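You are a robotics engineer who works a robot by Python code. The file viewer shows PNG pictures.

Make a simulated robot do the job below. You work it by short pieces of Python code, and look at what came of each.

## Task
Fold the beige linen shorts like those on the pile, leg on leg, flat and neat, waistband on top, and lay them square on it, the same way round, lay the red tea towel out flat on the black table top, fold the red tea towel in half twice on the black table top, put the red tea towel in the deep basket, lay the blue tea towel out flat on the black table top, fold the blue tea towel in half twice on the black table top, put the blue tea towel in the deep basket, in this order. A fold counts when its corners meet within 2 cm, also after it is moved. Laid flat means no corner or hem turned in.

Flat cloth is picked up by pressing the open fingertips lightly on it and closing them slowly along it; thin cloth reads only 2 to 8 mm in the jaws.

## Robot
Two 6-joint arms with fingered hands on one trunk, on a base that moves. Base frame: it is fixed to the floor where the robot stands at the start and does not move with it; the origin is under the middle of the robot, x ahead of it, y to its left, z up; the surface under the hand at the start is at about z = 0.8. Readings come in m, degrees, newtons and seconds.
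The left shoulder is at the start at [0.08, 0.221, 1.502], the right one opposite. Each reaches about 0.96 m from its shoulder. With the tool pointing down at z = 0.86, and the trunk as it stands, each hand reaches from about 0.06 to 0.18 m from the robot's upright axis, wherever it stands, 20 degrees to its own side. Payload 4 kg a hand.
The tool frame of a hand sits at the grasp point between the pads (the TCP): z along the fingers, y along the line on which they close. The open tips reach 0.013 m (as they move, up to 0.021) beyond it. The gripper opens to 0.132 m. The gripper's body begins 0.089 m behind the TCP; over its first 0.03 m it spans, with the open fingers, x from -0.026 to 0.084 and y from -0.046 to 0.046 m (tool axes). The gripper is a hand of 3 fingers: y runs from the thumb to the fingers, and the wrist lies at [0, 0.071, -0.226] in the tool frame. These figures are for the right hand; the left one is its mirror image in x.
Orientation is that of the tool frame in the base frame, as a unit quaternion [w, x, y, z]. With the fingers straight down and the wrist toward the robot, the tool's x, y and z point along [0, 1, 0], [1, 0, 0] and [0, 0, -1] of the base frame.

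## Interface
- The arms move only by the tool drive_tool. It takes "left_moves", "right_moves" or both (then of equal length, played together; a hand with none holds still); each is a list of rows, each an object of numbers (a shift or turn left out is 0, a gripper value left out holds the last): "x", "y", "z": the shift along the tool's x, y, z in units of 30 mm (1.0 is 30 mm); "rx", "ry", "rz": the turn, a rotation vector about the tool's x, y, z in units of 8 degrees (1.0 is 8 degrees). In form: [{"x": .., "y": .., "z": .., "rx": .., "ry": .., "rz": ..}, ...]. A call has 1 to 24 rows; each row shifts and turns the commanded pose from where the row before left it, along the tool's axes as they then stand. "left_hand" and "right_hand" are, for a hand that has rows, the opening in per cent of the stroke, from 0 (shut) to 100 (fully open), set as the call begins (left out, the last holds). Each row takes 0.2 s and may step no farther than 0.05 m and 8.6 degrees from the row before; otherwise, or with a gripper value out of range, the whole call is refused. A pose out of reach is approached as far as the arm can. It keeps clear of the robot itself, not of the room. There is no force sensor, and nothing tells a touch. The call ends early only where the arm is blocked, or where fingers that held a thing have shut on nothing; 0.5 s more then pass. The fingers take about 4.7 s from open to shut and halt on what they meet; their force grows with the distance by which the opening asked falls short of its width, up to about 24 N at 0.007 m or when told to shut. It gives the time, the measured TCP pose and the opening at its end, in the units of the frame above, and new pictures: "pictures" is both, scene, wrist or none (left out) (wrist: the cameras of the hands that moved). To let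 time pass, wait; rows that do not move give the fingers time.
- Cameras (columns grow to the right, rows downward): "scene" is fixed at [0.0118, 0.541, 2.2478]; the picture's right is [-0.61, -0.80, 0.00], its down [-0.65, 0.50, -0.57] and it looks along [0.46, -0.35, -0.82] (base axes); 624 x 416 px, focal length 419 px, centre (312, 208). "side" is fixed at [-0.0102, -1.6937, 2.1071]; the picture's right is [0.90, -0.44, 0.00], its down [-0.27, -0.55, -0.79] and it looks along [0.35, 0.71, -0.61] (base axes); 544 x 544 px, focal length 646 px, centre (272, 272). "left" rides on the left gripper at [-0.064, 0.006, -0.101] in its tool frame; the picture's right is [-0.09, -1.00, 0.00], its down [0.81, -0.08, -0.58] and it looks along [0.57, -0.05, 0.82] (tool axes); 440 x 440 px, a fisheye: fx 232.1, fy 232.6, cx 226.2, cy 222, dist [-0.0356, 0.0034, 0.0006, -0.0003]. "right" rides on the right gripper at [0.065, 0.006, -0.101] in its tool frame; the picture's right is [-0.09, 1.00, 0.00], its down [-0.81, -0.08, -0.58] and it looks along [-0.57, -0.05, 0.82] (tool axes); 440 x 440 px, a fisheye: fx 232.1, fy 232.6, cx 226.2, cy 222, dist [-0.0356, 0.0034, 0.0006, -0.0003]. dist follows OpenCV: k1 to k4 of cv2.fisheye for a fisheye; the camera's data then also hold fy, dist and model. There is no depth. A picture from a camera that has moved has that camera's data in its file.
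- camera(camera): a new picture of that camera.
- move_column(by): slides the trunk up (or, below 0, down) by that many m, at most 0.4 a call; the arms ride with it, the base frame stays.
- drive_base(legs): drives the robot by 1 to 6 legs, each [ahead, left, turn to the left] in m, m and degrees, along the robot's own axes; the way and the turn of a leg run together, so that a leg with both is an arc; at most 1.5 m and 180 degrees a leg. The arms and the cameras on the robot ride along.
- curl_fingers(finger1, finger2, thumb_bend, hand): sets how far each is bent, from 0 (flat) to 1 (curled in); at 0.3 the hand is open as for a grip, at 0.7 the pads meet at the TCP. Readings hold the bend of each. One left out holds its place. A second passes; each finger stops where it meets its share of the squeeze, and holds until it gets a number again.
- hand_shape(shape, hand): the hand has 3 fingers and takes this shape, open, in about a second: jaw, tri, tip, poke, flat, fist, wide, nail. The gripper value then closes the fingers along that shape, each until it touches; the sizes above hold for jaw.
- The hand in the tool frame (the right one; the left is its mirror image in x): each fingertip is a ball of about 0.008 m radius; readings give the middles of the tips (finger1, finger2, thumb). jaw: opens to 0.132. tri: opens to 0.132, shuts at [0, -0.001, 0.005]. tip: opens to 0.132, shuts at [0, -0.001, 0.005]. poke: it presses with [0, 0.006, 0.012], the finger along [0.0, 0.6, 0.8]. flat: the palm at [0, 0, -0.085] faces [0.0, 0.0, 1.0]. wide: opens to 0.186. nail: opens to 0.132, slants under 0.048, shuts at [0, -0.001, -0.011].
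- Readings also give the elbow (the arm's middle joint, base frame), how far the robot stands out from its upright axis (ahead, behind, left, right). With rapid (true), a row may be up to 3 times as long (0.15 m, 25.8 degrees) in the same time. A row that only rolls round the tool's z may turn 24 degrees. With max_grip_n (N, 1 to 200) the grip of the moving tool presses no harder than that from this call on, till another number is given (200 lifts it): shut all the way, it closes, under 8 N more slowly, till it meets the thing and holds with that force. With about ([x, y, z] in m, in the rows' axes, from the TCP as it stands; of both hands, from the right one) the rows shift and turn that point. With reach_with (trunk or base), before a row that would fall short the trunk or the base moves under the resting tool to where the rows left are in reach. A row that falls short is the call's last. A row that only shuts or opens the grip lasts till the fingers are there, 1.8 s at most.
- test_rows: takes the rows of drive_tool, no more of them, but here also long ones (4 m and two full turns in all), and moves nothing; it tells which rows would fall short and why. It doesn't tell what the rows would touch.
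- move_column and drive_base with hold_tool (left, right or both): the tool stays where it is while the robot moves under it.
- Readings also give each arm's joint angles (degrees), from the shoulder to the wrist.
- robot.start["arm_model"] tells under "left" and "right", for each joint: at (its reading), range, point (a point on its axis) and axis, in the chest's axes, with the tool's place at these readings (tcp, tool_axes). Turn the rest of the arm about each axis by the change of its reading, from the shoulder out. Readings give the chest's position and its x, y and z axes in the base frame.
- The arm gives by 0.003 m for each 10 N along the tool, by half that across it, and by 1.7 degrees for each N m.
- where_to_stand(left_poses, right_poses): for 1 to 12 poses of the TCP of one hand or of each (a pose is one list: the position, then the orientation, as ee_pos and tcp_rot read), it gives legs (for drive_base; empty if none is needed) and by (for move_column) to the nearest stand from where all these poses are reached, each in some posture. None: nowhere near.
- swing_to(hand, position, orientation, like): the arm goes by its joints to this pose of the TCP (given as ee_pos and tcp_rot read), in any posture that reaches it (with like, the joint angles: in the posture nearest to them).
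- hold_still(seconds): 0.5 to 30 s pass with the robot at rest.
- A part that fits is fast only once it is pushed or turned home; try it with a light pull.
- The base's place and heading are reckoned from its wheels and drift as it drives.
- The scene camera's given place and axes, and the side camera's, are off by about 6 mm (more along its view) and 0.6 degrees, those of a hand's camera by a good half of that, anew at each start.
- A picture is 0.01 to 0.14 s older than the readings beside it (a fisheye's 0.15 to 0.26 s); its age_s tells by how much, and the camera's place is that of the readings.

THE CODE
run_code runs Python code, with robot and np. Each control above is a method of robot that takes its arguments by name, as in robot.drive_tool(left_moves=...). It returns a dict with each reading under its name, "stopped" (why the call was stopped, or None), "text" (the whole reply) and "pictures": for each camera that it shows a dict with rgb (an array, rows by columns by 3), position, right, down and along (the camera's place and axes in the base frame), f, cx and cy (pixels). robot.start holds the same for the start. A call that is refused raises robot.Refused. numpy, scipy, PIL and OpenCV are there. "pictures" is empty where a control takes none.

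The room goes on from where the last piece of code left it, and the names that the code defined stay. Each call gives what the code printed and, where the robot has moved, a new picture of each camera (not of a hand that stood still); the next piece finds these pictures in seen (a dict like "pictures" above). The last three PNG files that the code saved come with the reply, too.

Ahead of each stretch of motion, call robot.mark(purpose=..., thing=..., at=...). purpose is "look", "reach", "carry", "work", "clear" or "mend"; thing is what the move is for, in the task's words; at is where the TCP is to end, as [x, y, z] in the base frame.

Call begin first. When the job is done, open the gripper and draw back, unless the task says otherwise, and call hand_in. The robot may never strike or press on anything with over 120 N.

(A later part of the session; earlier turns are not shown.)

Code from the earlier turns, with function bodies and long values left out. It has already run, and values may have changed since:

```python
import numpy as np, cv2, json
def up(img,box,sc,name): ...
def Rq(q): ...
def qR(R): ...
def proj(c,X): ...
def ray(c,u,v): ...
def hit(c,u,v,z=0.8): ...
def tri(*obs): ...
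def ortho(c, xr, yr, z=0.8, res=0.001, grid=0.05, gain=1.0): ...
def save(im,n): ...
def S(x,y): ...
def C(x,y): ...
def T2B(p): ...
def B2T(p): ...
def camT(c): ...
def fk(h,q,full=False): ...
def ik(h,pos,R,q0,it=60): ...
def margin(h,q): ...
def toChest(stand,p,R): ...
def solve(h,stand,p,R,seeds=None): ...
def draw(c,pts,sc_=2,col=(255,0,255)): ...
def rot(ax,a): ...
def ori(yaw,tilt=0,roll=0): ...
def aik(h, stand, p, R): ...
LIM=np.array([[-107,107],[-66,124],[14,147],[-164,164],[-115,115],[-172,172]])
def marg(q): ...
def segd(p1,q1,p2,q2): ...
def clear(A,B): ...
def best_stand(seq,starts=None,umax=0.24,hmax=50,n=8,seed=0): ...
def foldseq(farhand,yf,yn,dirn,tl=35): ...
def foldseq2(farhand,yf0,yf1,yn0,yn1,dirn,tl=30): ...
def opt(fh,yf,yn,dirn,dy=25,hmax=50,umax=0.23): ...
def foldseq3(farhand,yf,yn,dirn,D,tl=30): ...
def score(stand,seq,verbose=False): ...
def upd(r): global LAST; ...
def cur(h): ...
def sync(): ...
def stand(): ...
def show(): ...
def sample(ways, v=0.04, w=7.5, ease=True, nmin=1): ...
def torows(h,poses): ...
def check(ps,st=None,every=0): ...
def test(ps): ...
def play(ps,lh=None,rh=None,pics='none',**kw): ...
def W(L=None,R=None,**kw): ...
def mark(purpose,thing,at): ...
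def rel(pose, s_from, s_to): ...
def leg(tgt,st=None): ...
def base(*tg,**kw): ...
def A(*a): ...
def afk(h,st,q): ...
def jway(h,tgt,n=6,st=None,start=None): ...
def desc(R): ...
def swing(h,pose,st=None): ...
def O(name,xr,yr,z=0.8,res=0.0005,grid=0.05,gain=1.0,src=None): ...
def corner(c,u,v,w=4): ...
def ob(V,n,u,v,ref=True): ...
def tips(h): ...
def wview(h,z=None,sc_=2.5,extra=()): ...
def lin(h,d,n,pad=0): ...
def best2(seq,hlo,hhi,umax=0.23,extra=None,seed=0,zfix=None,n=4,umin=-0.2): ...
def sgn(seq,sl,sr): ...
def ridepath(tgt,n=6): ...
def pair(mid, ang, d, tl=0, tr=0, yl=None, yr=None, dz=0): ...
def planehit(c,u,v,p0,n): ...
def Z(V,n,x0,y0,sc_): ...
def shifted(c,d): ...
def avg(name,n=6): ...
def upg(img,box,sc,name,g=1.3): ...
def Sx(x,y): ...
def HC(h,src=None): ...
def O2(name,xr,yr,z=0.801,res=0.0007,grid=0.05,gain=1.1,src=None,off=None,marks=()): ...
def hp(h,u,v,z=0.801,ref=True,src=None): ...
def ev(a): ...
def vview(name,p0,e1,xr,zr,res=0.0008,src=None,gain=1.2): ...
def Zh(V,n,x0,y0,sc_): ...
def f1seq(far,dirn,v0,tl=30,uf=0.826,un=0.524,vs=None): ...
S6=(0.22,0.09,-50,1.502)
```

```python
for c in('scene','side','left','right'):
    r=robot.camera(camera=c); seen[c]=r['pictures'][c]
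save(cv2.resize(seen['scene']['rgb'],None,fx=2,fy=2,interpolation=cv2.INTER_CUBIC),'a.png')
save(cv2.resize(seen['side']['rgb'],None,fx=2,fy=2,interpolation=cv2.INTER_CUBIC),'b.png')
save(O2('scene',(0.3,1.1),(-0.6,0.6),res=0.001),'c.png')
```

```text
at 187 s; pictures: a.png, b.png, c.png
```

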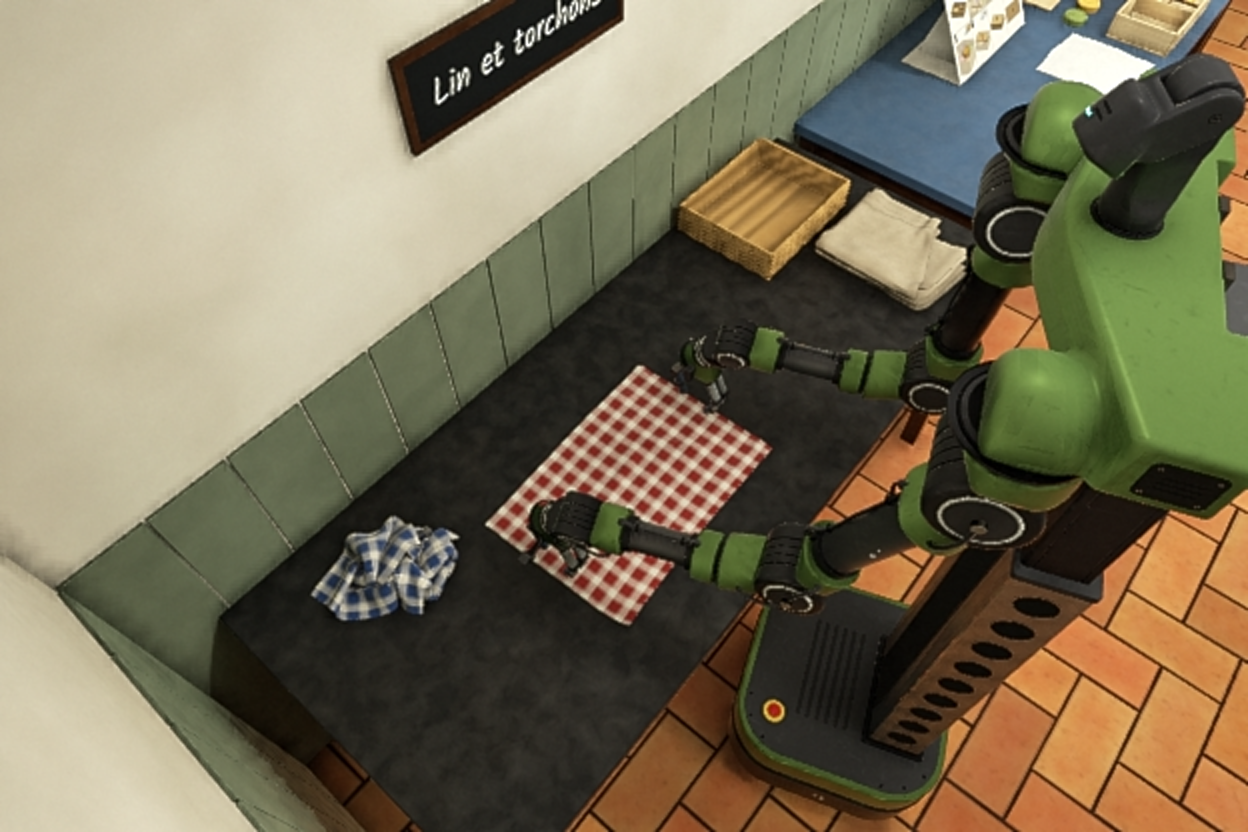

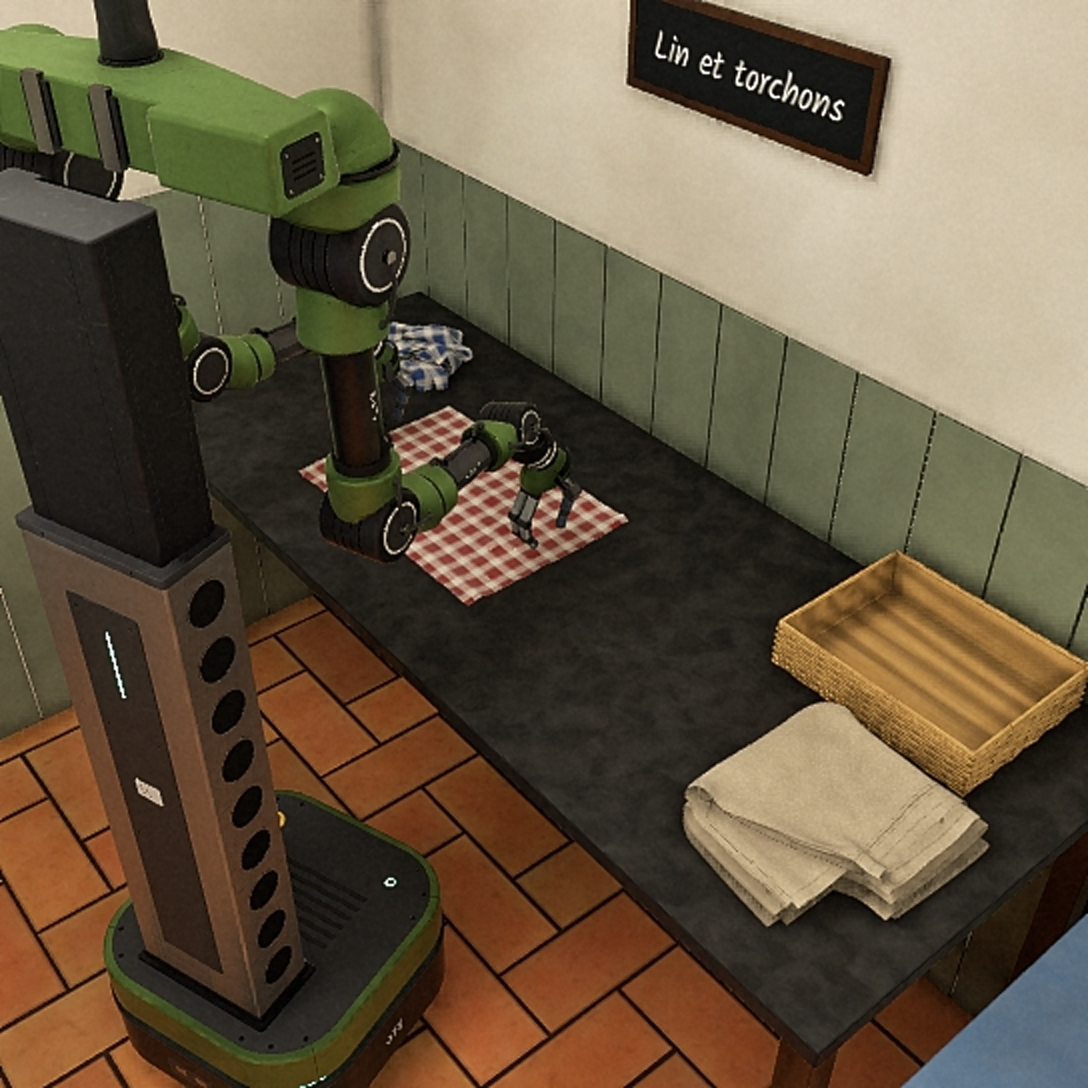

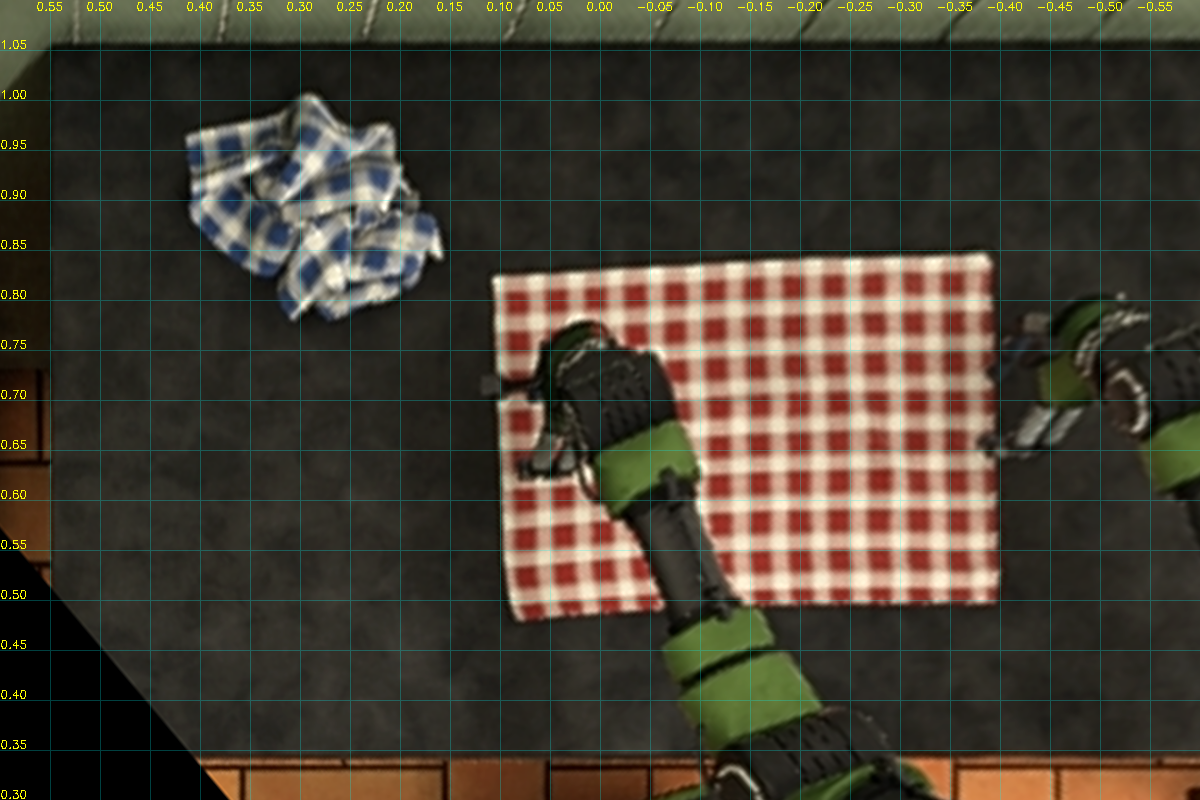

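```python
S6=(0.22,0.09,-50,1.502)
ridepath(S6); print(leg(S6))
seq=f1seq('left',1,-0.153,vs=-0.33); print(score(S6,seq,True))
print(LIM)
```

```text
[0.13, -0.3, 17.8, 1.5] [[0.674, 0.07, 0.85], [0.679, -0.376, 0.85]]
[0.11, -0.23, 6.5, 1.5] [[0.717, 0.024, 0.85], [0.634, -0.414, 0.85]]
[0.11, -0.16, -4.8, 1.5] [[0.75, -0.029, 0.85], [0.583, -0.442, 0.85]]
[0.12, -0.09, -16.1, 1.5] [[0.772, -0.087, 0.85], [0.527, -0.46, 0.85]]
[0.14, -0.02, -27.4, 1.5] [[0.782, -0.149, 0.85], [0.469, -0.467, 0.85]]
[0.17, 0.04, -38.7, 1.5] [[0.78, -0.212, 0.85], [0.411, -0.462, 0.85]]
[0.22, 0.09, -50.0, 1.5] [[0.765, -0.273, 0.85], [0.354, -0.446, 0.85]]
[-0.0246, 0.4211, -67.8]
{'left': [17.0, 14.0, 63.0, 38.0, -60.0, 109.0], 'right': [-54.0, 8.0, 72.0, -40.0, -85.0, -80.0]} clr 0.064
{'left': [-0.0, 37.0, 66.0, 26.0, -72.0, 139.0], 'right': [-27.0, 14.0, 102.0, -36.0, -97.0, -123.0]} clr 0.113
{'left': [15.0, 14.0, 78.0, 48.0, -63.0, 113.0], 'right': [-52.0, 6.0, 88.0, -55.0, -93.0, -92.0]} clr 0.056
{'left': [33.0, 7.0, 64.0, 75.0, -68.0, 77.0], 'right': [-72.0, 18.0, 49.0, -62.0, -101.0, -60.0]} clr 0.030
11.859454195609176
[[-107  107]
 [ -66  124]
 [  14  147]
 [-164  164]
 [-115  115]
 [-172  172]]
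at 187 s; pictures: none, as the robot has not moved
```

```python
mark('reach','red tea towel',(0.826,-0.153,0.85))
r=base(S6); print(r['text'][:600]); show()
```

```text
legs [[-0.0246, 0.4211, -67.8]] -> [0.213, 0.094, -47.2, 1.502]
time_s: 190.9
left_ee_pos: [0.8112, -0.0715, 0.8496]
left_tcp_rot: [-0.002, -0.301, 0.954, -0.001]
left_grip_width: 0.0502
left_shape: jaw
left_bend: [0.55, 0.55, 0.55]
left_fingertips: [[-0.0117, 0.0338, 0.004], [0.0117, 0.0326, 0.005], [-0.0007, -0.0332, 0.0037]]
left_joint angles: [-1.3, 16.9, 0.0, 66.2, 17.0, -45.9, 153.5]
left_elbow: [0.499, 0.187, 1.155]
right_ee_pos: [0.4582, -0.3443, 0.8503]
right_tcp_rot: [0.001, -0.318, 0.948, 0.001]
right_grip_width: 0.0498
right_shape: jaw
right_bend: [0.55, 0.55, 0.55]
right_fingertips: [[0.0121, 0.0335, 0.005], [-0.0121, 0.0329, 0.005], [-0.0003,
t 190.9 stand [0.213, 0.094, -47.2, 1.502]
left [0.7761, -0.2467, 0.8496] (112.4, -0.0, 0.3) cmd-meas [0.0, 0.0, 0.0] w 0.0502 bend [0.55, 0.55, 0.55] q [-1.3, 16.9, 0.0, 66.2, 17.0, -45.9, 153.5]
right [0.3721, -0.436, 0.8503] (114.5, 0.1, -0.1) cmd-meas [0.0, 0.0, 0.0] w 0.0498 bend [0.55, 0.55, 0.55] q [-0.2, -4.9, 0.0, 93.2, -14.9, -50.6, -156.2]
at 191 s; pictures: scene, right, left, side
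```

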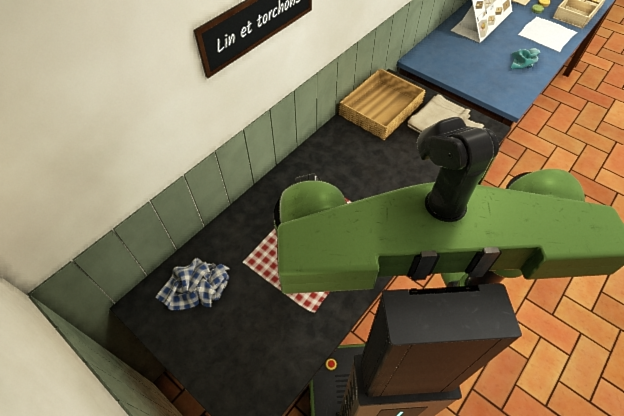

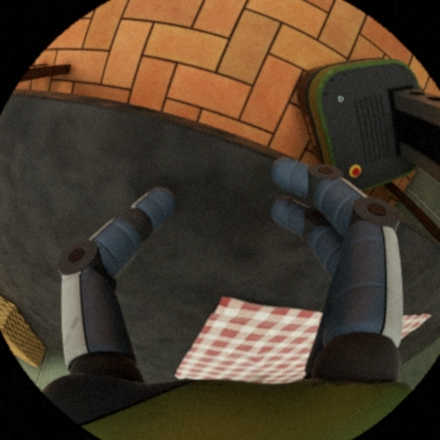

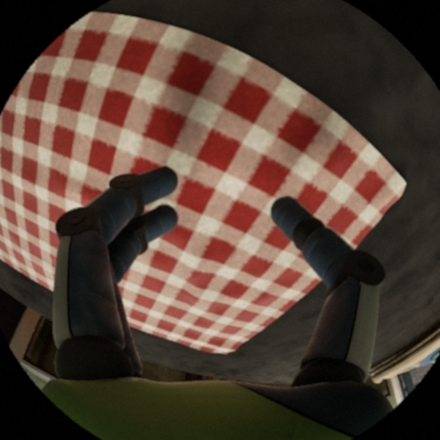

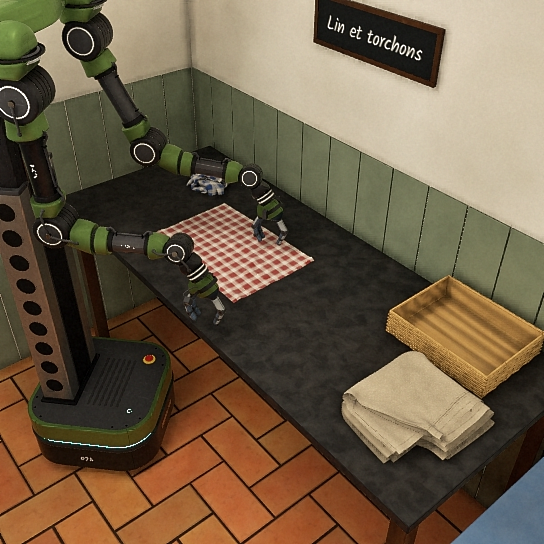

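```python
for c in('left','right'):
    r=robot.camera(camera=c); seen[c]=r['pictures'][c]
a=O2('left',(0.45,0.92),(-0.46,0.16),res=0.0007); b=O2('right',(0.45,0.92),(-0.46,0.16),res=0.0007)
save(a,'a.png'); save(b,'b.png'); save(O2('side',(0.45,0.92),(-0.46,0.16),res=0.0007),'c.png')
for h,pts in(('left',[(405,183),(229,352),(68,13)]),('right',[(223,298),(429,316),(175,376)])):
    for p in pts: print(h,p,hp(h,*p,ref=False).round(4))
```

```text
left (405, 183) [ 0.8529 -0.3905  0.801 ]
left (229, 352) [ 0.5107 -0.3923  0.801 ]
left (68, 13) [ 0.8492 -0.0819  0.801 ]
right (223, 298) [ 0.516  -0.3878  0.801 ]
right (429, 316) [0.5225 0.1405 0.801 ]
right (175, 376) [ 0.8853 -0.3856  0.801 ]
at 191 s; pictures: a.png, b.png, c.png
```

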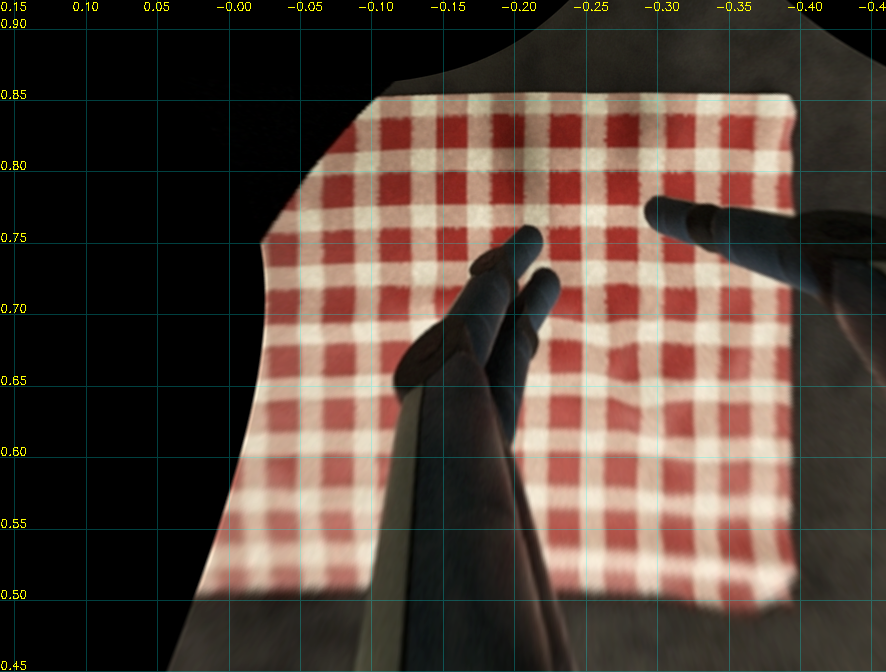

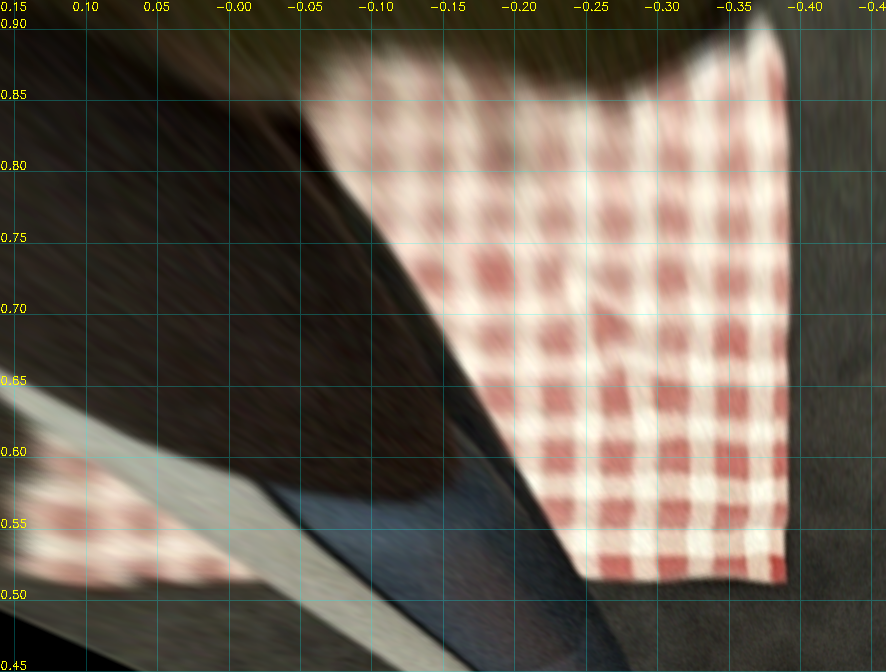

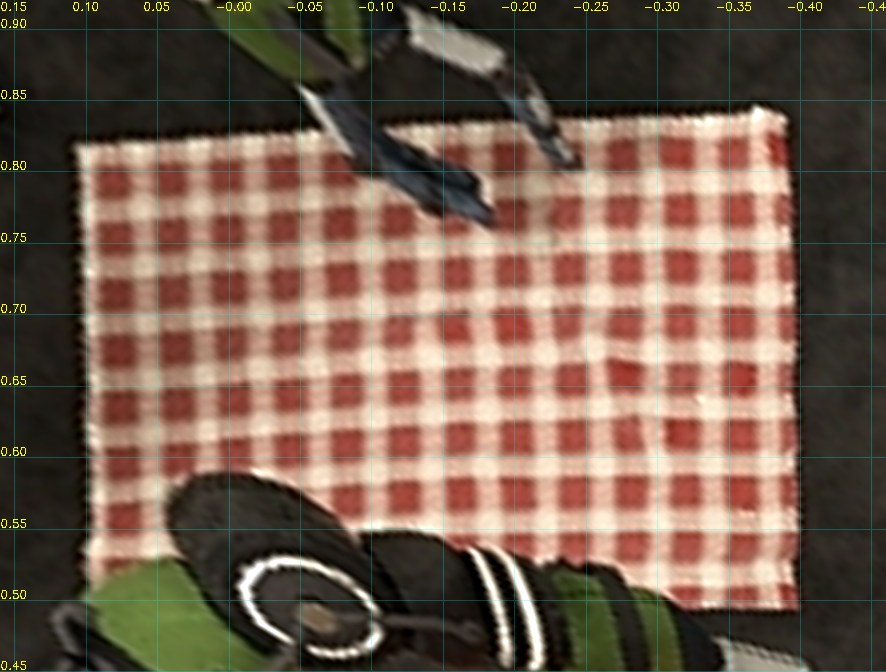

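```python
st=stand()
for tl,vs in((30,-0.33),(40,-0.33),(40,-0.36),(45,-0.38),(50,-0.40)):
    print(tl,vs,score(st,f1seq('left',1,-0.145,tl=tl,uf=0.833,un=0.533,vs=vs),True))
ps=W(L=[(A(0.833,-0.145,0.845),ori(90))],R=[(A(0.533,-0.145,0.845),ori(90))],v=0.045)
check(ps,every=3); test(ps)
```

```text
{'left': [14.0, 18.0, 58.0, 39.0, -59.0, 107.0], 'right': [-53.0, 9.0, 71.0, -40.0, -85.0, -79.0]} clr 0.064
{'left': [-2.0, 41.0, 58.0, 26.0, -69.0, 137.0], 'right': [-25.0, 15.0, 101.0, -37.0, -97.0, -123.0]} clr 0.109
{'left': [12.0, 18.0, 72.0, 49.0, -62.0, 112.0], 'right': [-49.0, 6.0, 87.0, -55.0, -93.0, -92.0]} clr 0.056
{'left': [29.0, 11.0, 58.0, 76.0, -67.0, 76.0], 'right': [-69.0, 19.0, 47.0, -62.0, -100.0, -60.0]} clr 0.037
30 -0.33 14.602163908378929
{'left': [14.0, 18.0, 58.0, 39.0, -59.0, 107.0], 'right': [-53.0, 9.0, 71.0, -40.0, -85.0, -79.0]} clr 0.064
{'left': [-2.0, 41.0, 58.0, 26.0, -69.0, 137.0], 'right': [-25.0, 15.0, 101.0, -37.0, -97.0, -123.0]} clr 0.109
{'left': [13.0, 16.0, 72.0, 56.0, -60.0, 107.0], 'right': [-51.0, 7.0, 85.0, -60.0, -94.0, -89.0]} clr 0.050
{'left': [33.0, 14.0, 49.0, 87.0, -72.0, 64.0], 'right': [-72.0, 30.0, 21.0, -66.0, -102.0, -46.0]} clr 0.050
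40 -0.33 -11.010138383319664
{'left': [14.0, 18.0, 58.0, 39.0, -59.0, 107.0], 'right': [-53.0, 9.0, 71.0, -40.0, -85.0, -79.0]} clr 0.064
{'left': [-4.0, 47.0, 48.0, 26.0, -64.0, 136.0], 'right': [-22.0, 17.0, 98.0, -35.0, -94.0, -125.0]} clr 0.114
{'left': [10.0, 19.0, 68.0, 55.0, -57.0, 108.0], 'right': [-47.0, 7.0, 85.0, -60.0, -91.0, -91.0]} clr 0.063
{'left': [29.0, 16.0, 46.0, 89.0, -69.0, 63.0], 'right': [-68.0, 25.0, 31.0, -69.0, -101.0, -52.0]} clr 0.067
40 -0.36 -0.9793894694787824
{'left': [14.0, 18.0, 58.0, 39.0, -59.0, 107.0], 'right': [-53.0, 9.0, 71.0, -40.0, -85.0, -79.0]} clr 0.064
{'left': [-5.0, 51.0, 39.0, 27.0, -60.0, 135.0], 'right': [-20.0, 18.0, 96.0, -34.0, -93.0, -126.0]} clr 0.118
{'left': [9.0, 21.0, 64.0, 59.0, -55.0, 105.0], 'right': [-46.0, 7.0, 84.0, -62.0, -89.0, -91.0]} clr 0.069
{'left': [28.0, 20.0, 35.0, 97.0, -71.0, 55.0], 'right': [-67.0, 32.0, 13.0, -72.0, -100.0, -43.0]} clr 0.086
45 -0.38 -18.93911484493274
{'left': [14.0, 18.0, 58.0, 39.0, -59.0, 107.0], 'right': [-53.0, 9.0, 71.0, -40.0, -85.0, -79.0]} clr 0.064
{'left': [-6.0, 58.0, 26.0, 28.0, -54.0, 133.0], 'right': [-18.0, 19.0, 94.0, -34.0, -91.0, -127.0]} clr 0.124
{'left': [8.0, 22.0, 61.0, 63.0, -52.0, 101.0], 'right': [-44.0, 7.0, 82.0, -65.0, -87.0, -91.0]} clr 0.075
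{'left': [26.0, 29.0, 13.0, 105.0, -75.0, 42.0], 'right': [-66.0, 31.0, 7.0, -76.0, -103.0, -43.0]} clr 0.127
50 -0.4 -25.115975345433665
0 {'left': [-1.0, 17.0, 65.0, 19.0, -46.0, 150.0], 'right': [-4.0, -6.0, 94.0, -19.0, -52.0, -149.0]} 0.298
3 {'left': [6.0, 16.0, 67.0, 29.0, -53.0, 132.0], 'right': [-27.0, -6.0, 93.0, -35.0, -67.0, -115.0]} 0.197
6 {'left': [12.0, 16.0, 66.0, 35.0, -60.0, 116.0], 'right': [-47.0, 3.0, 83.0, -40.0, -85.0, -90.0]} 0.091
8 {'left': [14.0, 16.0, 66.0, 37.0, -63.0, 111.0], 'right': [-53.0, 8.0, 77.0, -39.0, -90.0, -82.0]} 0.053
rows 9 margin (21.9, 'left', 0, [-1.0, 17.0, 65.0, 19.0, -46.0, 150.0]) clear (0.053, 8) jump 13 minj4 65
every row is in reach
left fingertips at the last pose, as now bent (base frame): [[0.849, 0.075, 0.84], [0.826, 0.07, 0.84], [0.852, 0.007, 0.841]]
right fingertips at the last pose, as now bent (base frame): [[0.533, 0.005, 0.84], [0.556, 0.01, 0.84], [0.559, -0.058, 0.841]]
at 191 s; pictures: scene, side
```

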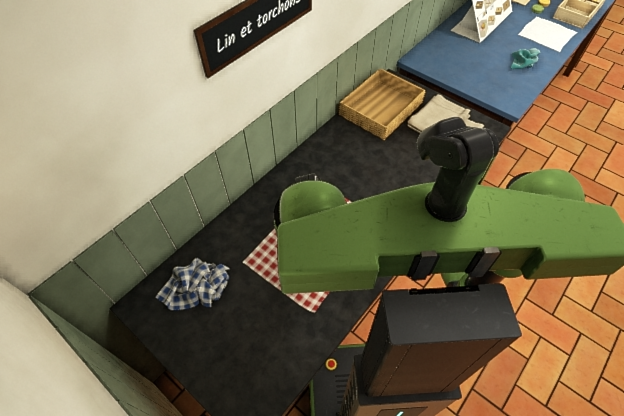

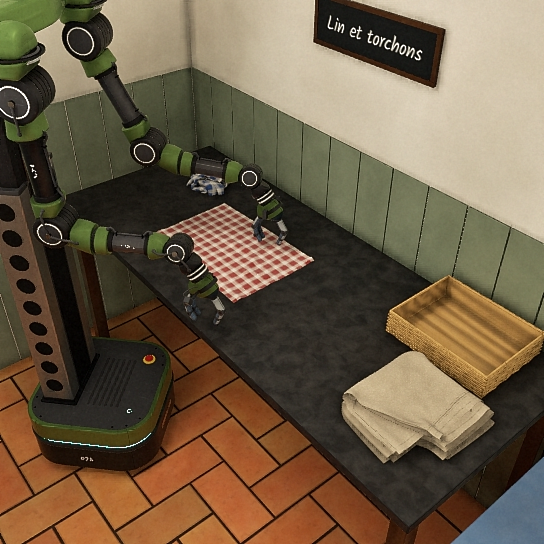

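```python
mark('reach','red tea towel',(0.833,-0.145,0.813))
play(ps,lh=33,rh=33,pics='wrist'); show()
for c in('left','right'):
    r=robot.camera(camera=c); seen[c]=r['pictures'][c]
mk=[A(0.833,-0.145,0),A(0.533,-0.145,0)]
save(O2('left',(0.45,0.92),(-0.46,0.16),res=0.0007,marks=mk),'a.png'); save(O2('right',(0.45,0.92),(-0.46,0.16),res=0.0007,marks=mk),'b.png')
```

```text
t 193.9 stand [0.213, 0.094, -47.2, 1.502]
left [0.8333, -0.1439, 0.8454] (89.9, 0.2, -0.0) cmd-meas [-0.3, -1.1, -0.4] w 0.0429 bend [0.57, 0.57, 0.57] q [14.8, 15.9, 0.0, 67.1, 36.8, -64.0, 111.6]
right [0.5335, -0.144, 0.8456] (90.0, -0.2, 0.3) cmd-meas [-0.5, -1.0, -0.6] w 0.0437 bend [0.57, 0.57, 0.57] q [-53.4, 8.0, 0.0, 77.5, -40.0, -90.4, -82.7]
at 194 s; pictures: scene, right, left, side, a.png, b.png
```

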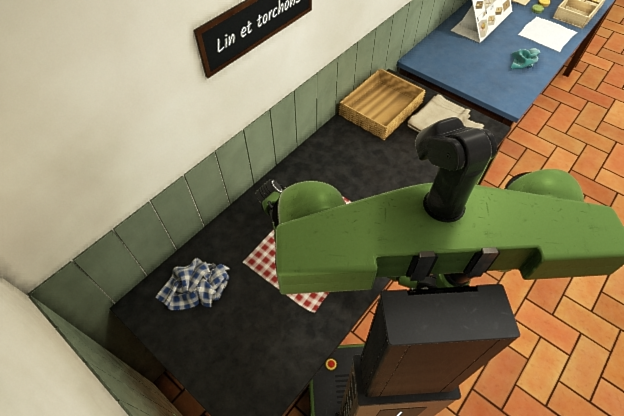

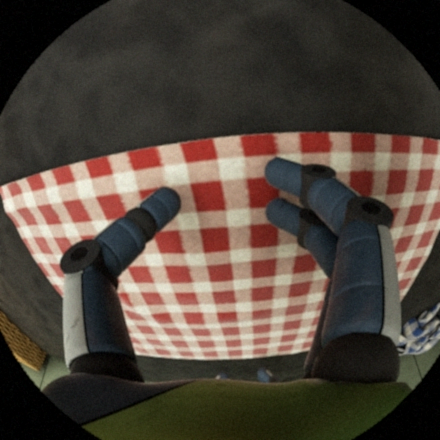

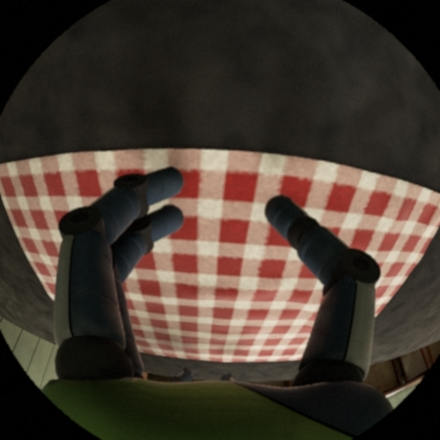

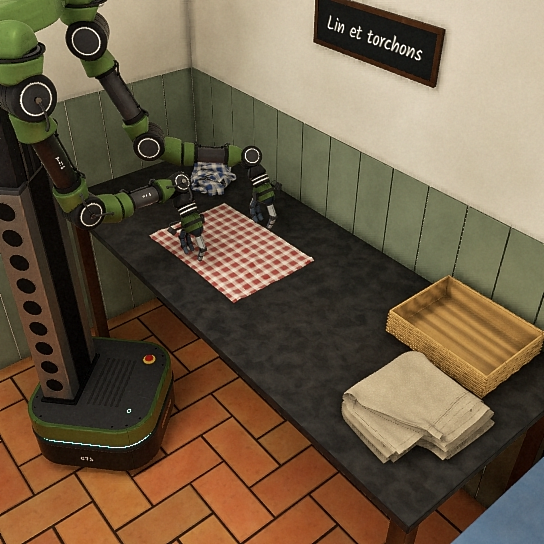

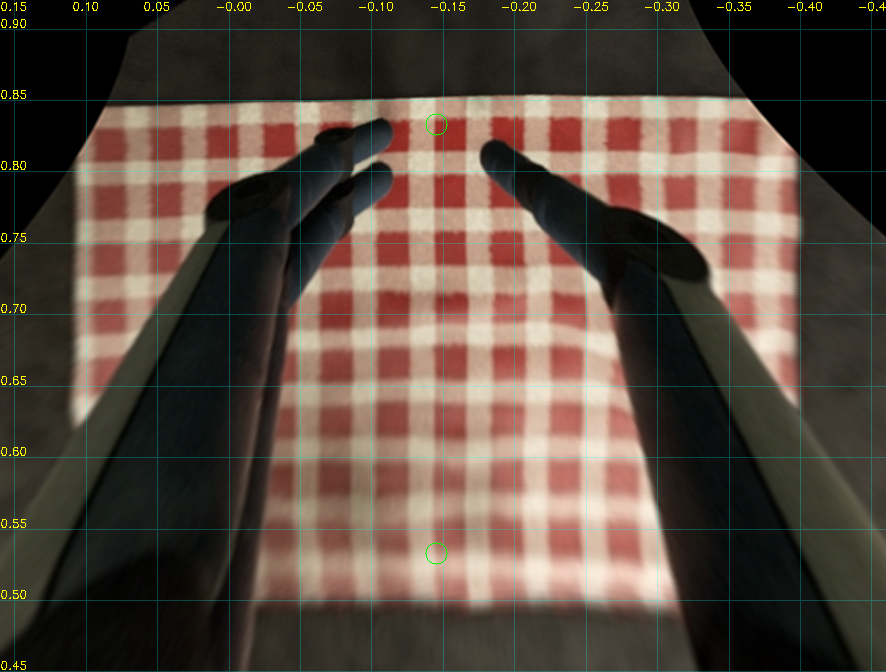

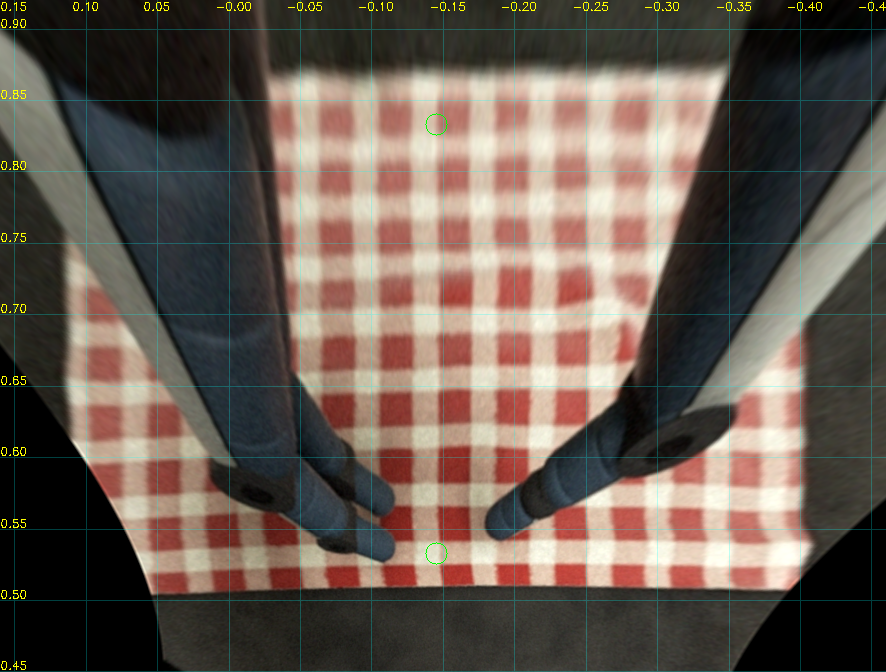

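```python
ps=W(L=[(A(0.831,-0.1455,0.813),ori(90))],R=[(A(0.531,-0.1465,0.813),ori(90))],v=0.012)
play(ps); show()
ps={h:lin(h,(0,0,0),9) for h in('left','right')}
play(ps,lh=0,rh=0,pics='wrist'); show(); print(tips('left'),tips('right'))
```

```text
t 195.4 stand [0.213, 0.094, -47.2, 1.502]
left [0.8312, -0.1451, 0.815] (89.9, 0.1, -0.1) cmd-meas [-0.2, -0.4, -2.0] w 0.043 bend [0.57, 0.57, 0.57] q [14.5, 17.5, 0.0, 59.3, 38.8, -59.0, 107.5]
right [0.5317, -0.1457, 0.8149] (90.1, -0.1, 0.1) cmd-meas [-0.7, -0.8, -1.9] w 0.0445 bend [0.57, 0.57, 0.57] q [-53.0, 9.0, 0.0, 71.0, -40.0, -85.8, -79.4]
t 200.4 stand [0.213, 0.094, -47.2, 1.502]
left [0.8311, -0.1455, 0.8149] (89.9, -0.1, -0.2) cmd-meas [-0.1, -0.0, -1.9] w 0.0 bend [0.72, 0.72, 0.69] q [14.6, 17.4, 0.0, 59.5, 39.0, -58.9, 107.4]
right [0.5317, -0.1462, 0.815] (90.1, -0.1, 0.0) cmd-meas [-0.7, -0.3, -2.0] w 0.0 bend [0.71, 0.7, 0.7] q [-53.0, 8.9, 0.0, 71.1, -40.1, -85.8, -79.4]
[[ 0.84339367 -0.14292484  0.81113996]
 [ 0.81959605 -0.1431917   0.81035125]
 [ 0.83087466 -0.15690746  0.81072693]] [[ 0.52089544 -0.14064732  0.80999128]
 [ 0.54449081 -0.13878856  0.80978246]
 [ 0.5320301  -0.15431624  0.81161604]]
at 200 s; pictures: scene, right, left, side
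```

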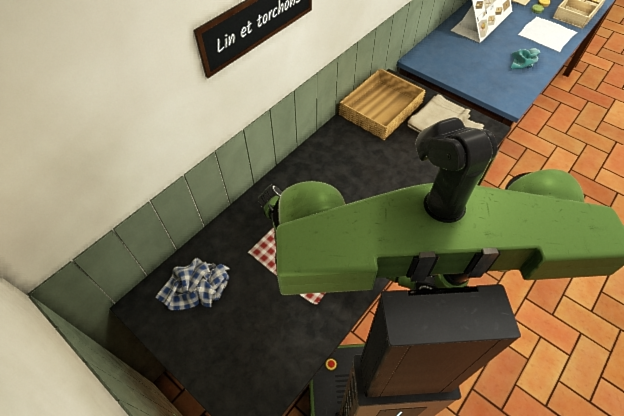

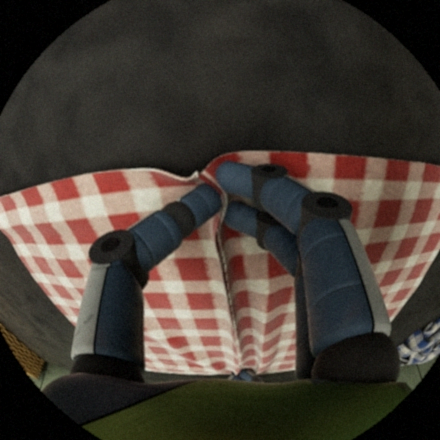

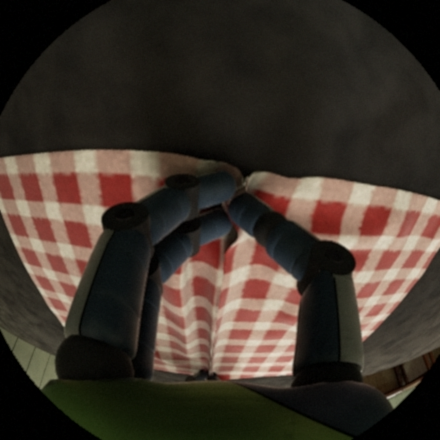

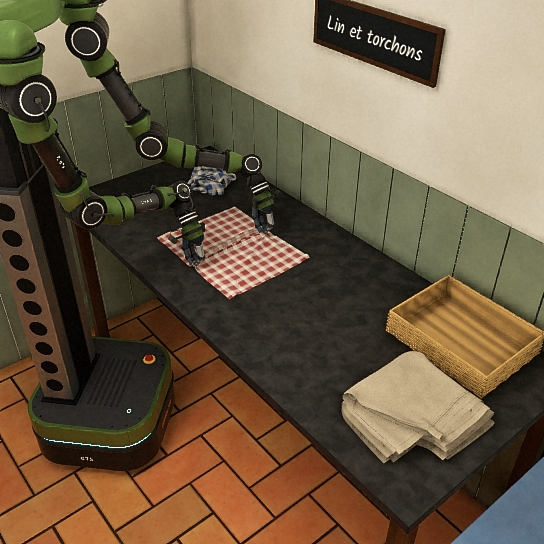

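```python
save(O2('side',(0.45,0.92),(-0.46,0.16),res=0.0007),'c.png')
save(O2('left',(0.45,0.92),(-0.46,0.16),res=0.0007,z=0.803),'a.png'); save(O2('right',(0.45,0.92),(-0.46,0.16),res=0.0007,z=0.803),'b.png')
```

```text
at 200 s; pictures: c.png, a.png, b.png
```

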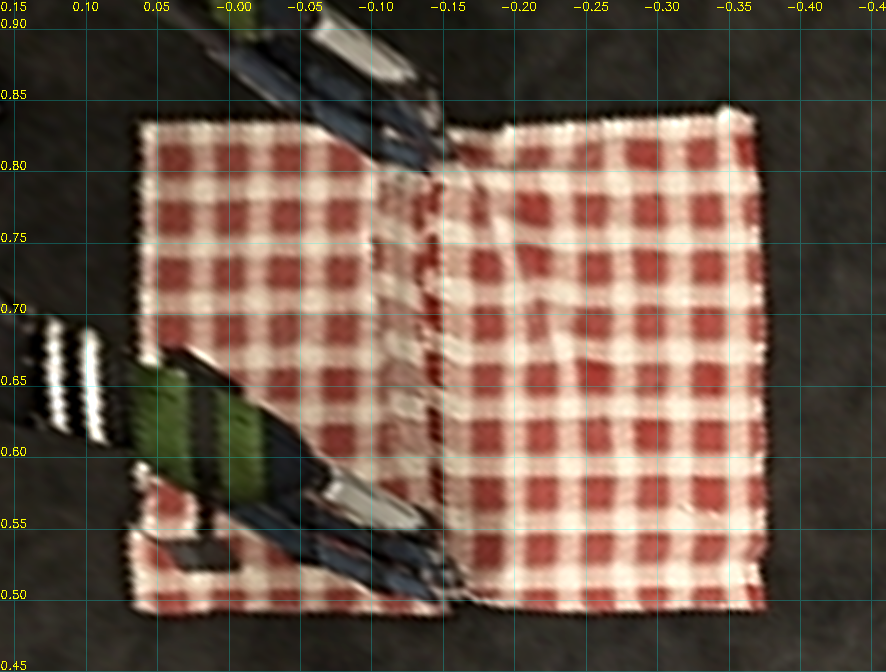

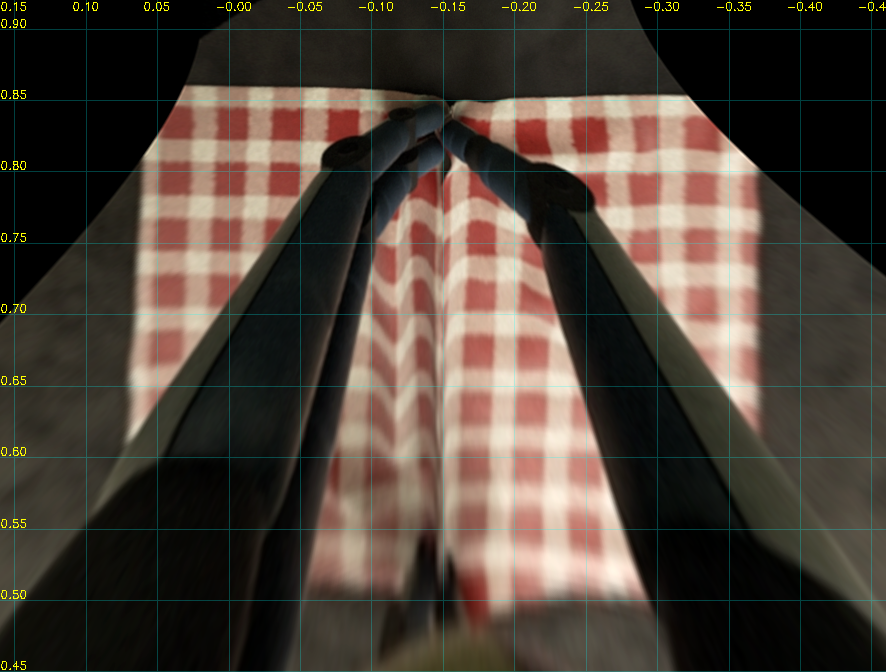

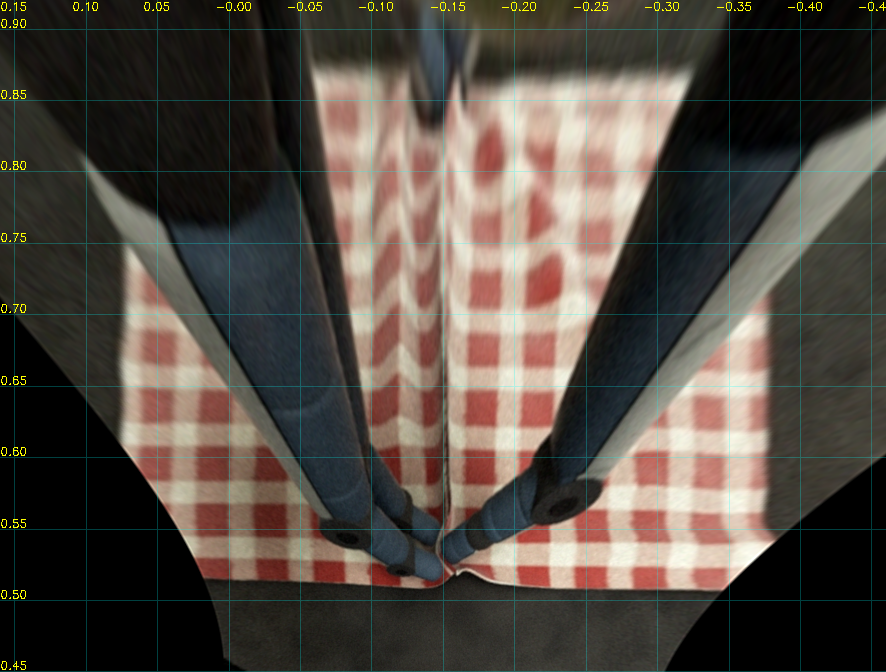

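```python
def two(v,z,t=0,uf=0.832,un=0.530): return (A(uf,v,z),ori(90,t)),(A(un,v,z),ori(90,t))
wp=[two(-0.165,0.90),two(-0.24,1.005),two(-0.35,1.048)]
ps=W(L=[w[0] for w in wp],R=[w[1] for w in wp],v=0.03)
m=check(ps,every=4); 
mark('work','red tea towel',(0.832,-0.12,0.83))
if m[0]>5: play(ps,pics='wrist'); show()
for c in('side',):
    r=robot.camera(camera=c); seen[c]=r['pictures'][c]
up(seen['side']['rgb'],(150,130,350,330),5,'a.png')
```

```text
0 {'left': [14.0, 17.0, 62.0, 38.0, -60.0, 109.0], 'right': [-53.0, 8.0, 74.0, -40.0, -87.0, -81.0]} 0.061
4 {'left': [11.0, 18.0, 79.0, 32.0, -73.0, 124.0], 'right': [-48.0, 6.0, 95.0, -40.0, -99.0, -97.0]} 0.059
8 {'left': [4.0, 28.0, 77.0, 28.0, -77.0, 134.0], 'right': [-37.0, 10.0, 104.0, -40.0, -102.0, -113.0]} 0.09
12 {'left': [-2.0, 40.0, 62.0, 26.0, -71.0, 137.0], 'right': [-26.0, 14.0, 103.0, -37.0, -98.0, -123.0]} 0.109
rows 13 margin (12.9, 'right', 7, [-40.0, 8.0, 103.0, -40.0, -102.0, -109.0]) clear (0.053, 2) jump 6 minj4 62
t 203.5 stand [0.213, 0.094, -47.2, 1.502]
left [0.831, -0.3503, 1.0478] (89.9, 0.2, -0.1) cmd-meas [1.0, 0.3, 0.2] w 0.0 bend [0.72, 0.72, 0.69] q [-1.8, 39.0, 0.0, 64.1, 25.9, -72.5, 138.1]
right [0.5303, -0.3499, 1.0488] (90.1, 0.0, 0.1) cmd-meas [-0.3, -0.1, -0.8] w 0.0 bend [0.71, 0.71, 0.71] q [-26.5, 14.6, 0.0, 103.4, -37.5, -98.9, -123.5]
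at 204 s; pictures: scene, right, left, side, a.png
```

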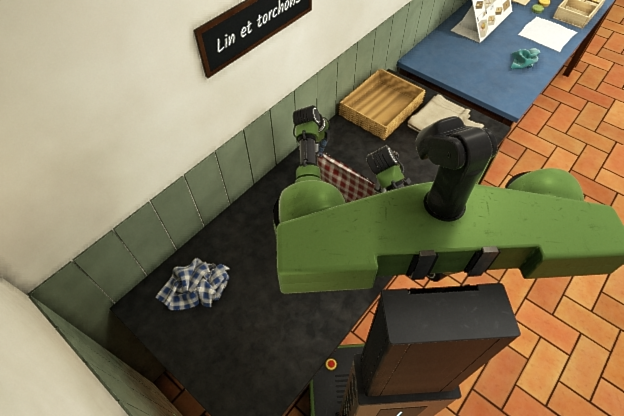

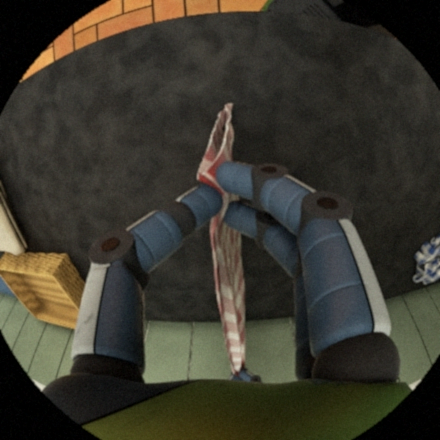

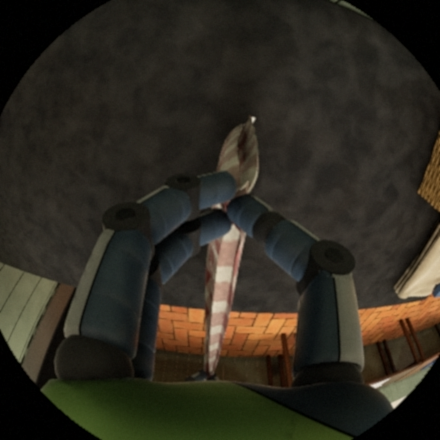

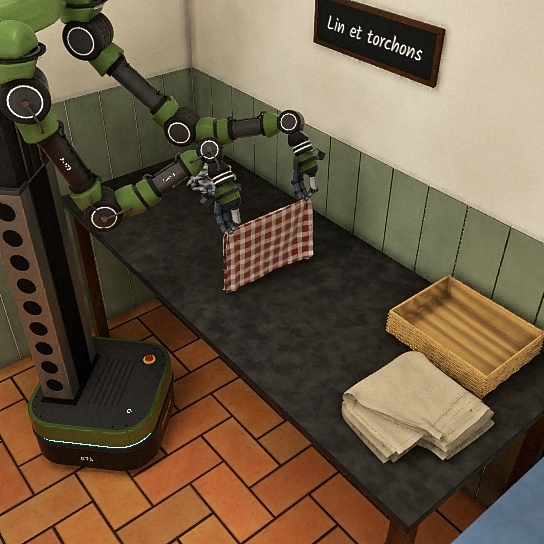

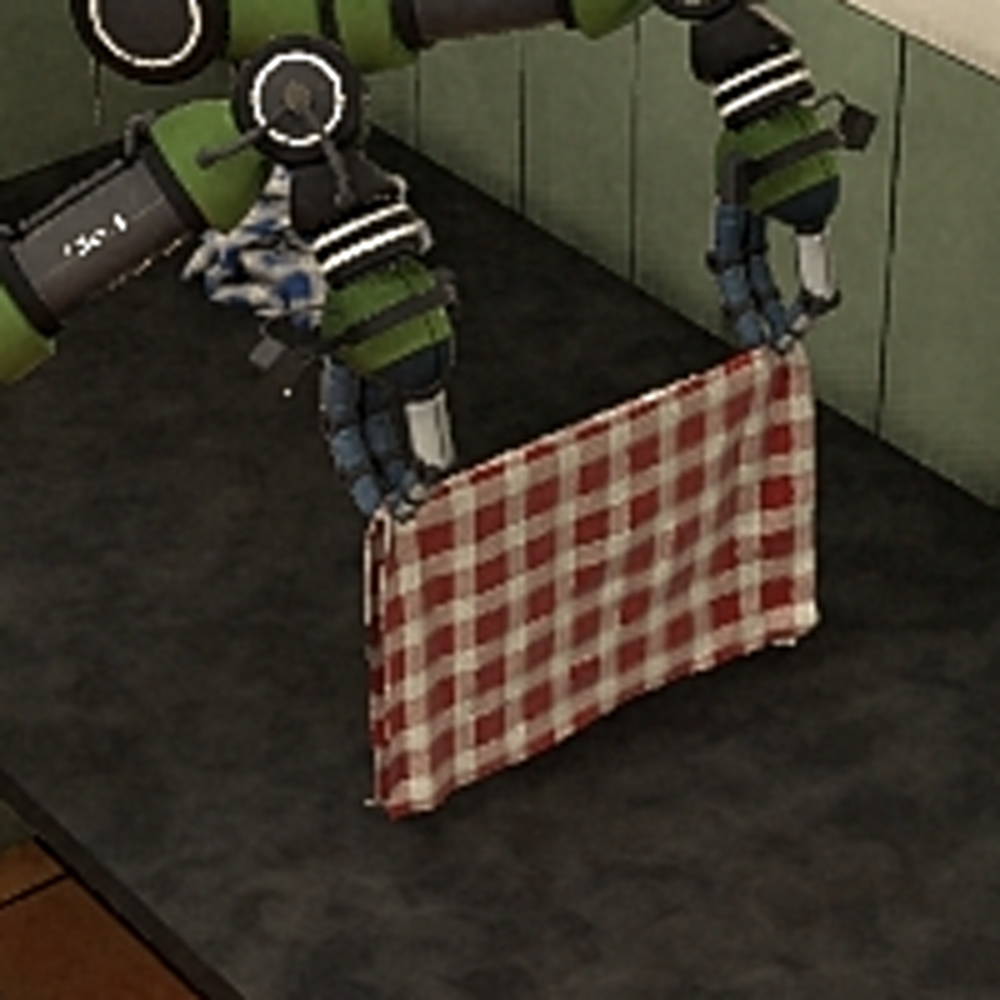

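```python
im=vview('side',A(0.45,-0.352,0),A(1,0,0),(0,0.47),(0.76,1.1))
save(im,'a.png')
upg(seen['left']['rgb'],(190,90,300,220),6,'b.png'); upg(seen['right']['rgb'],(170,80,280,210),6,'c.png')
```

```text
at 204 s; pictures: a.png, b.png, c.png
```

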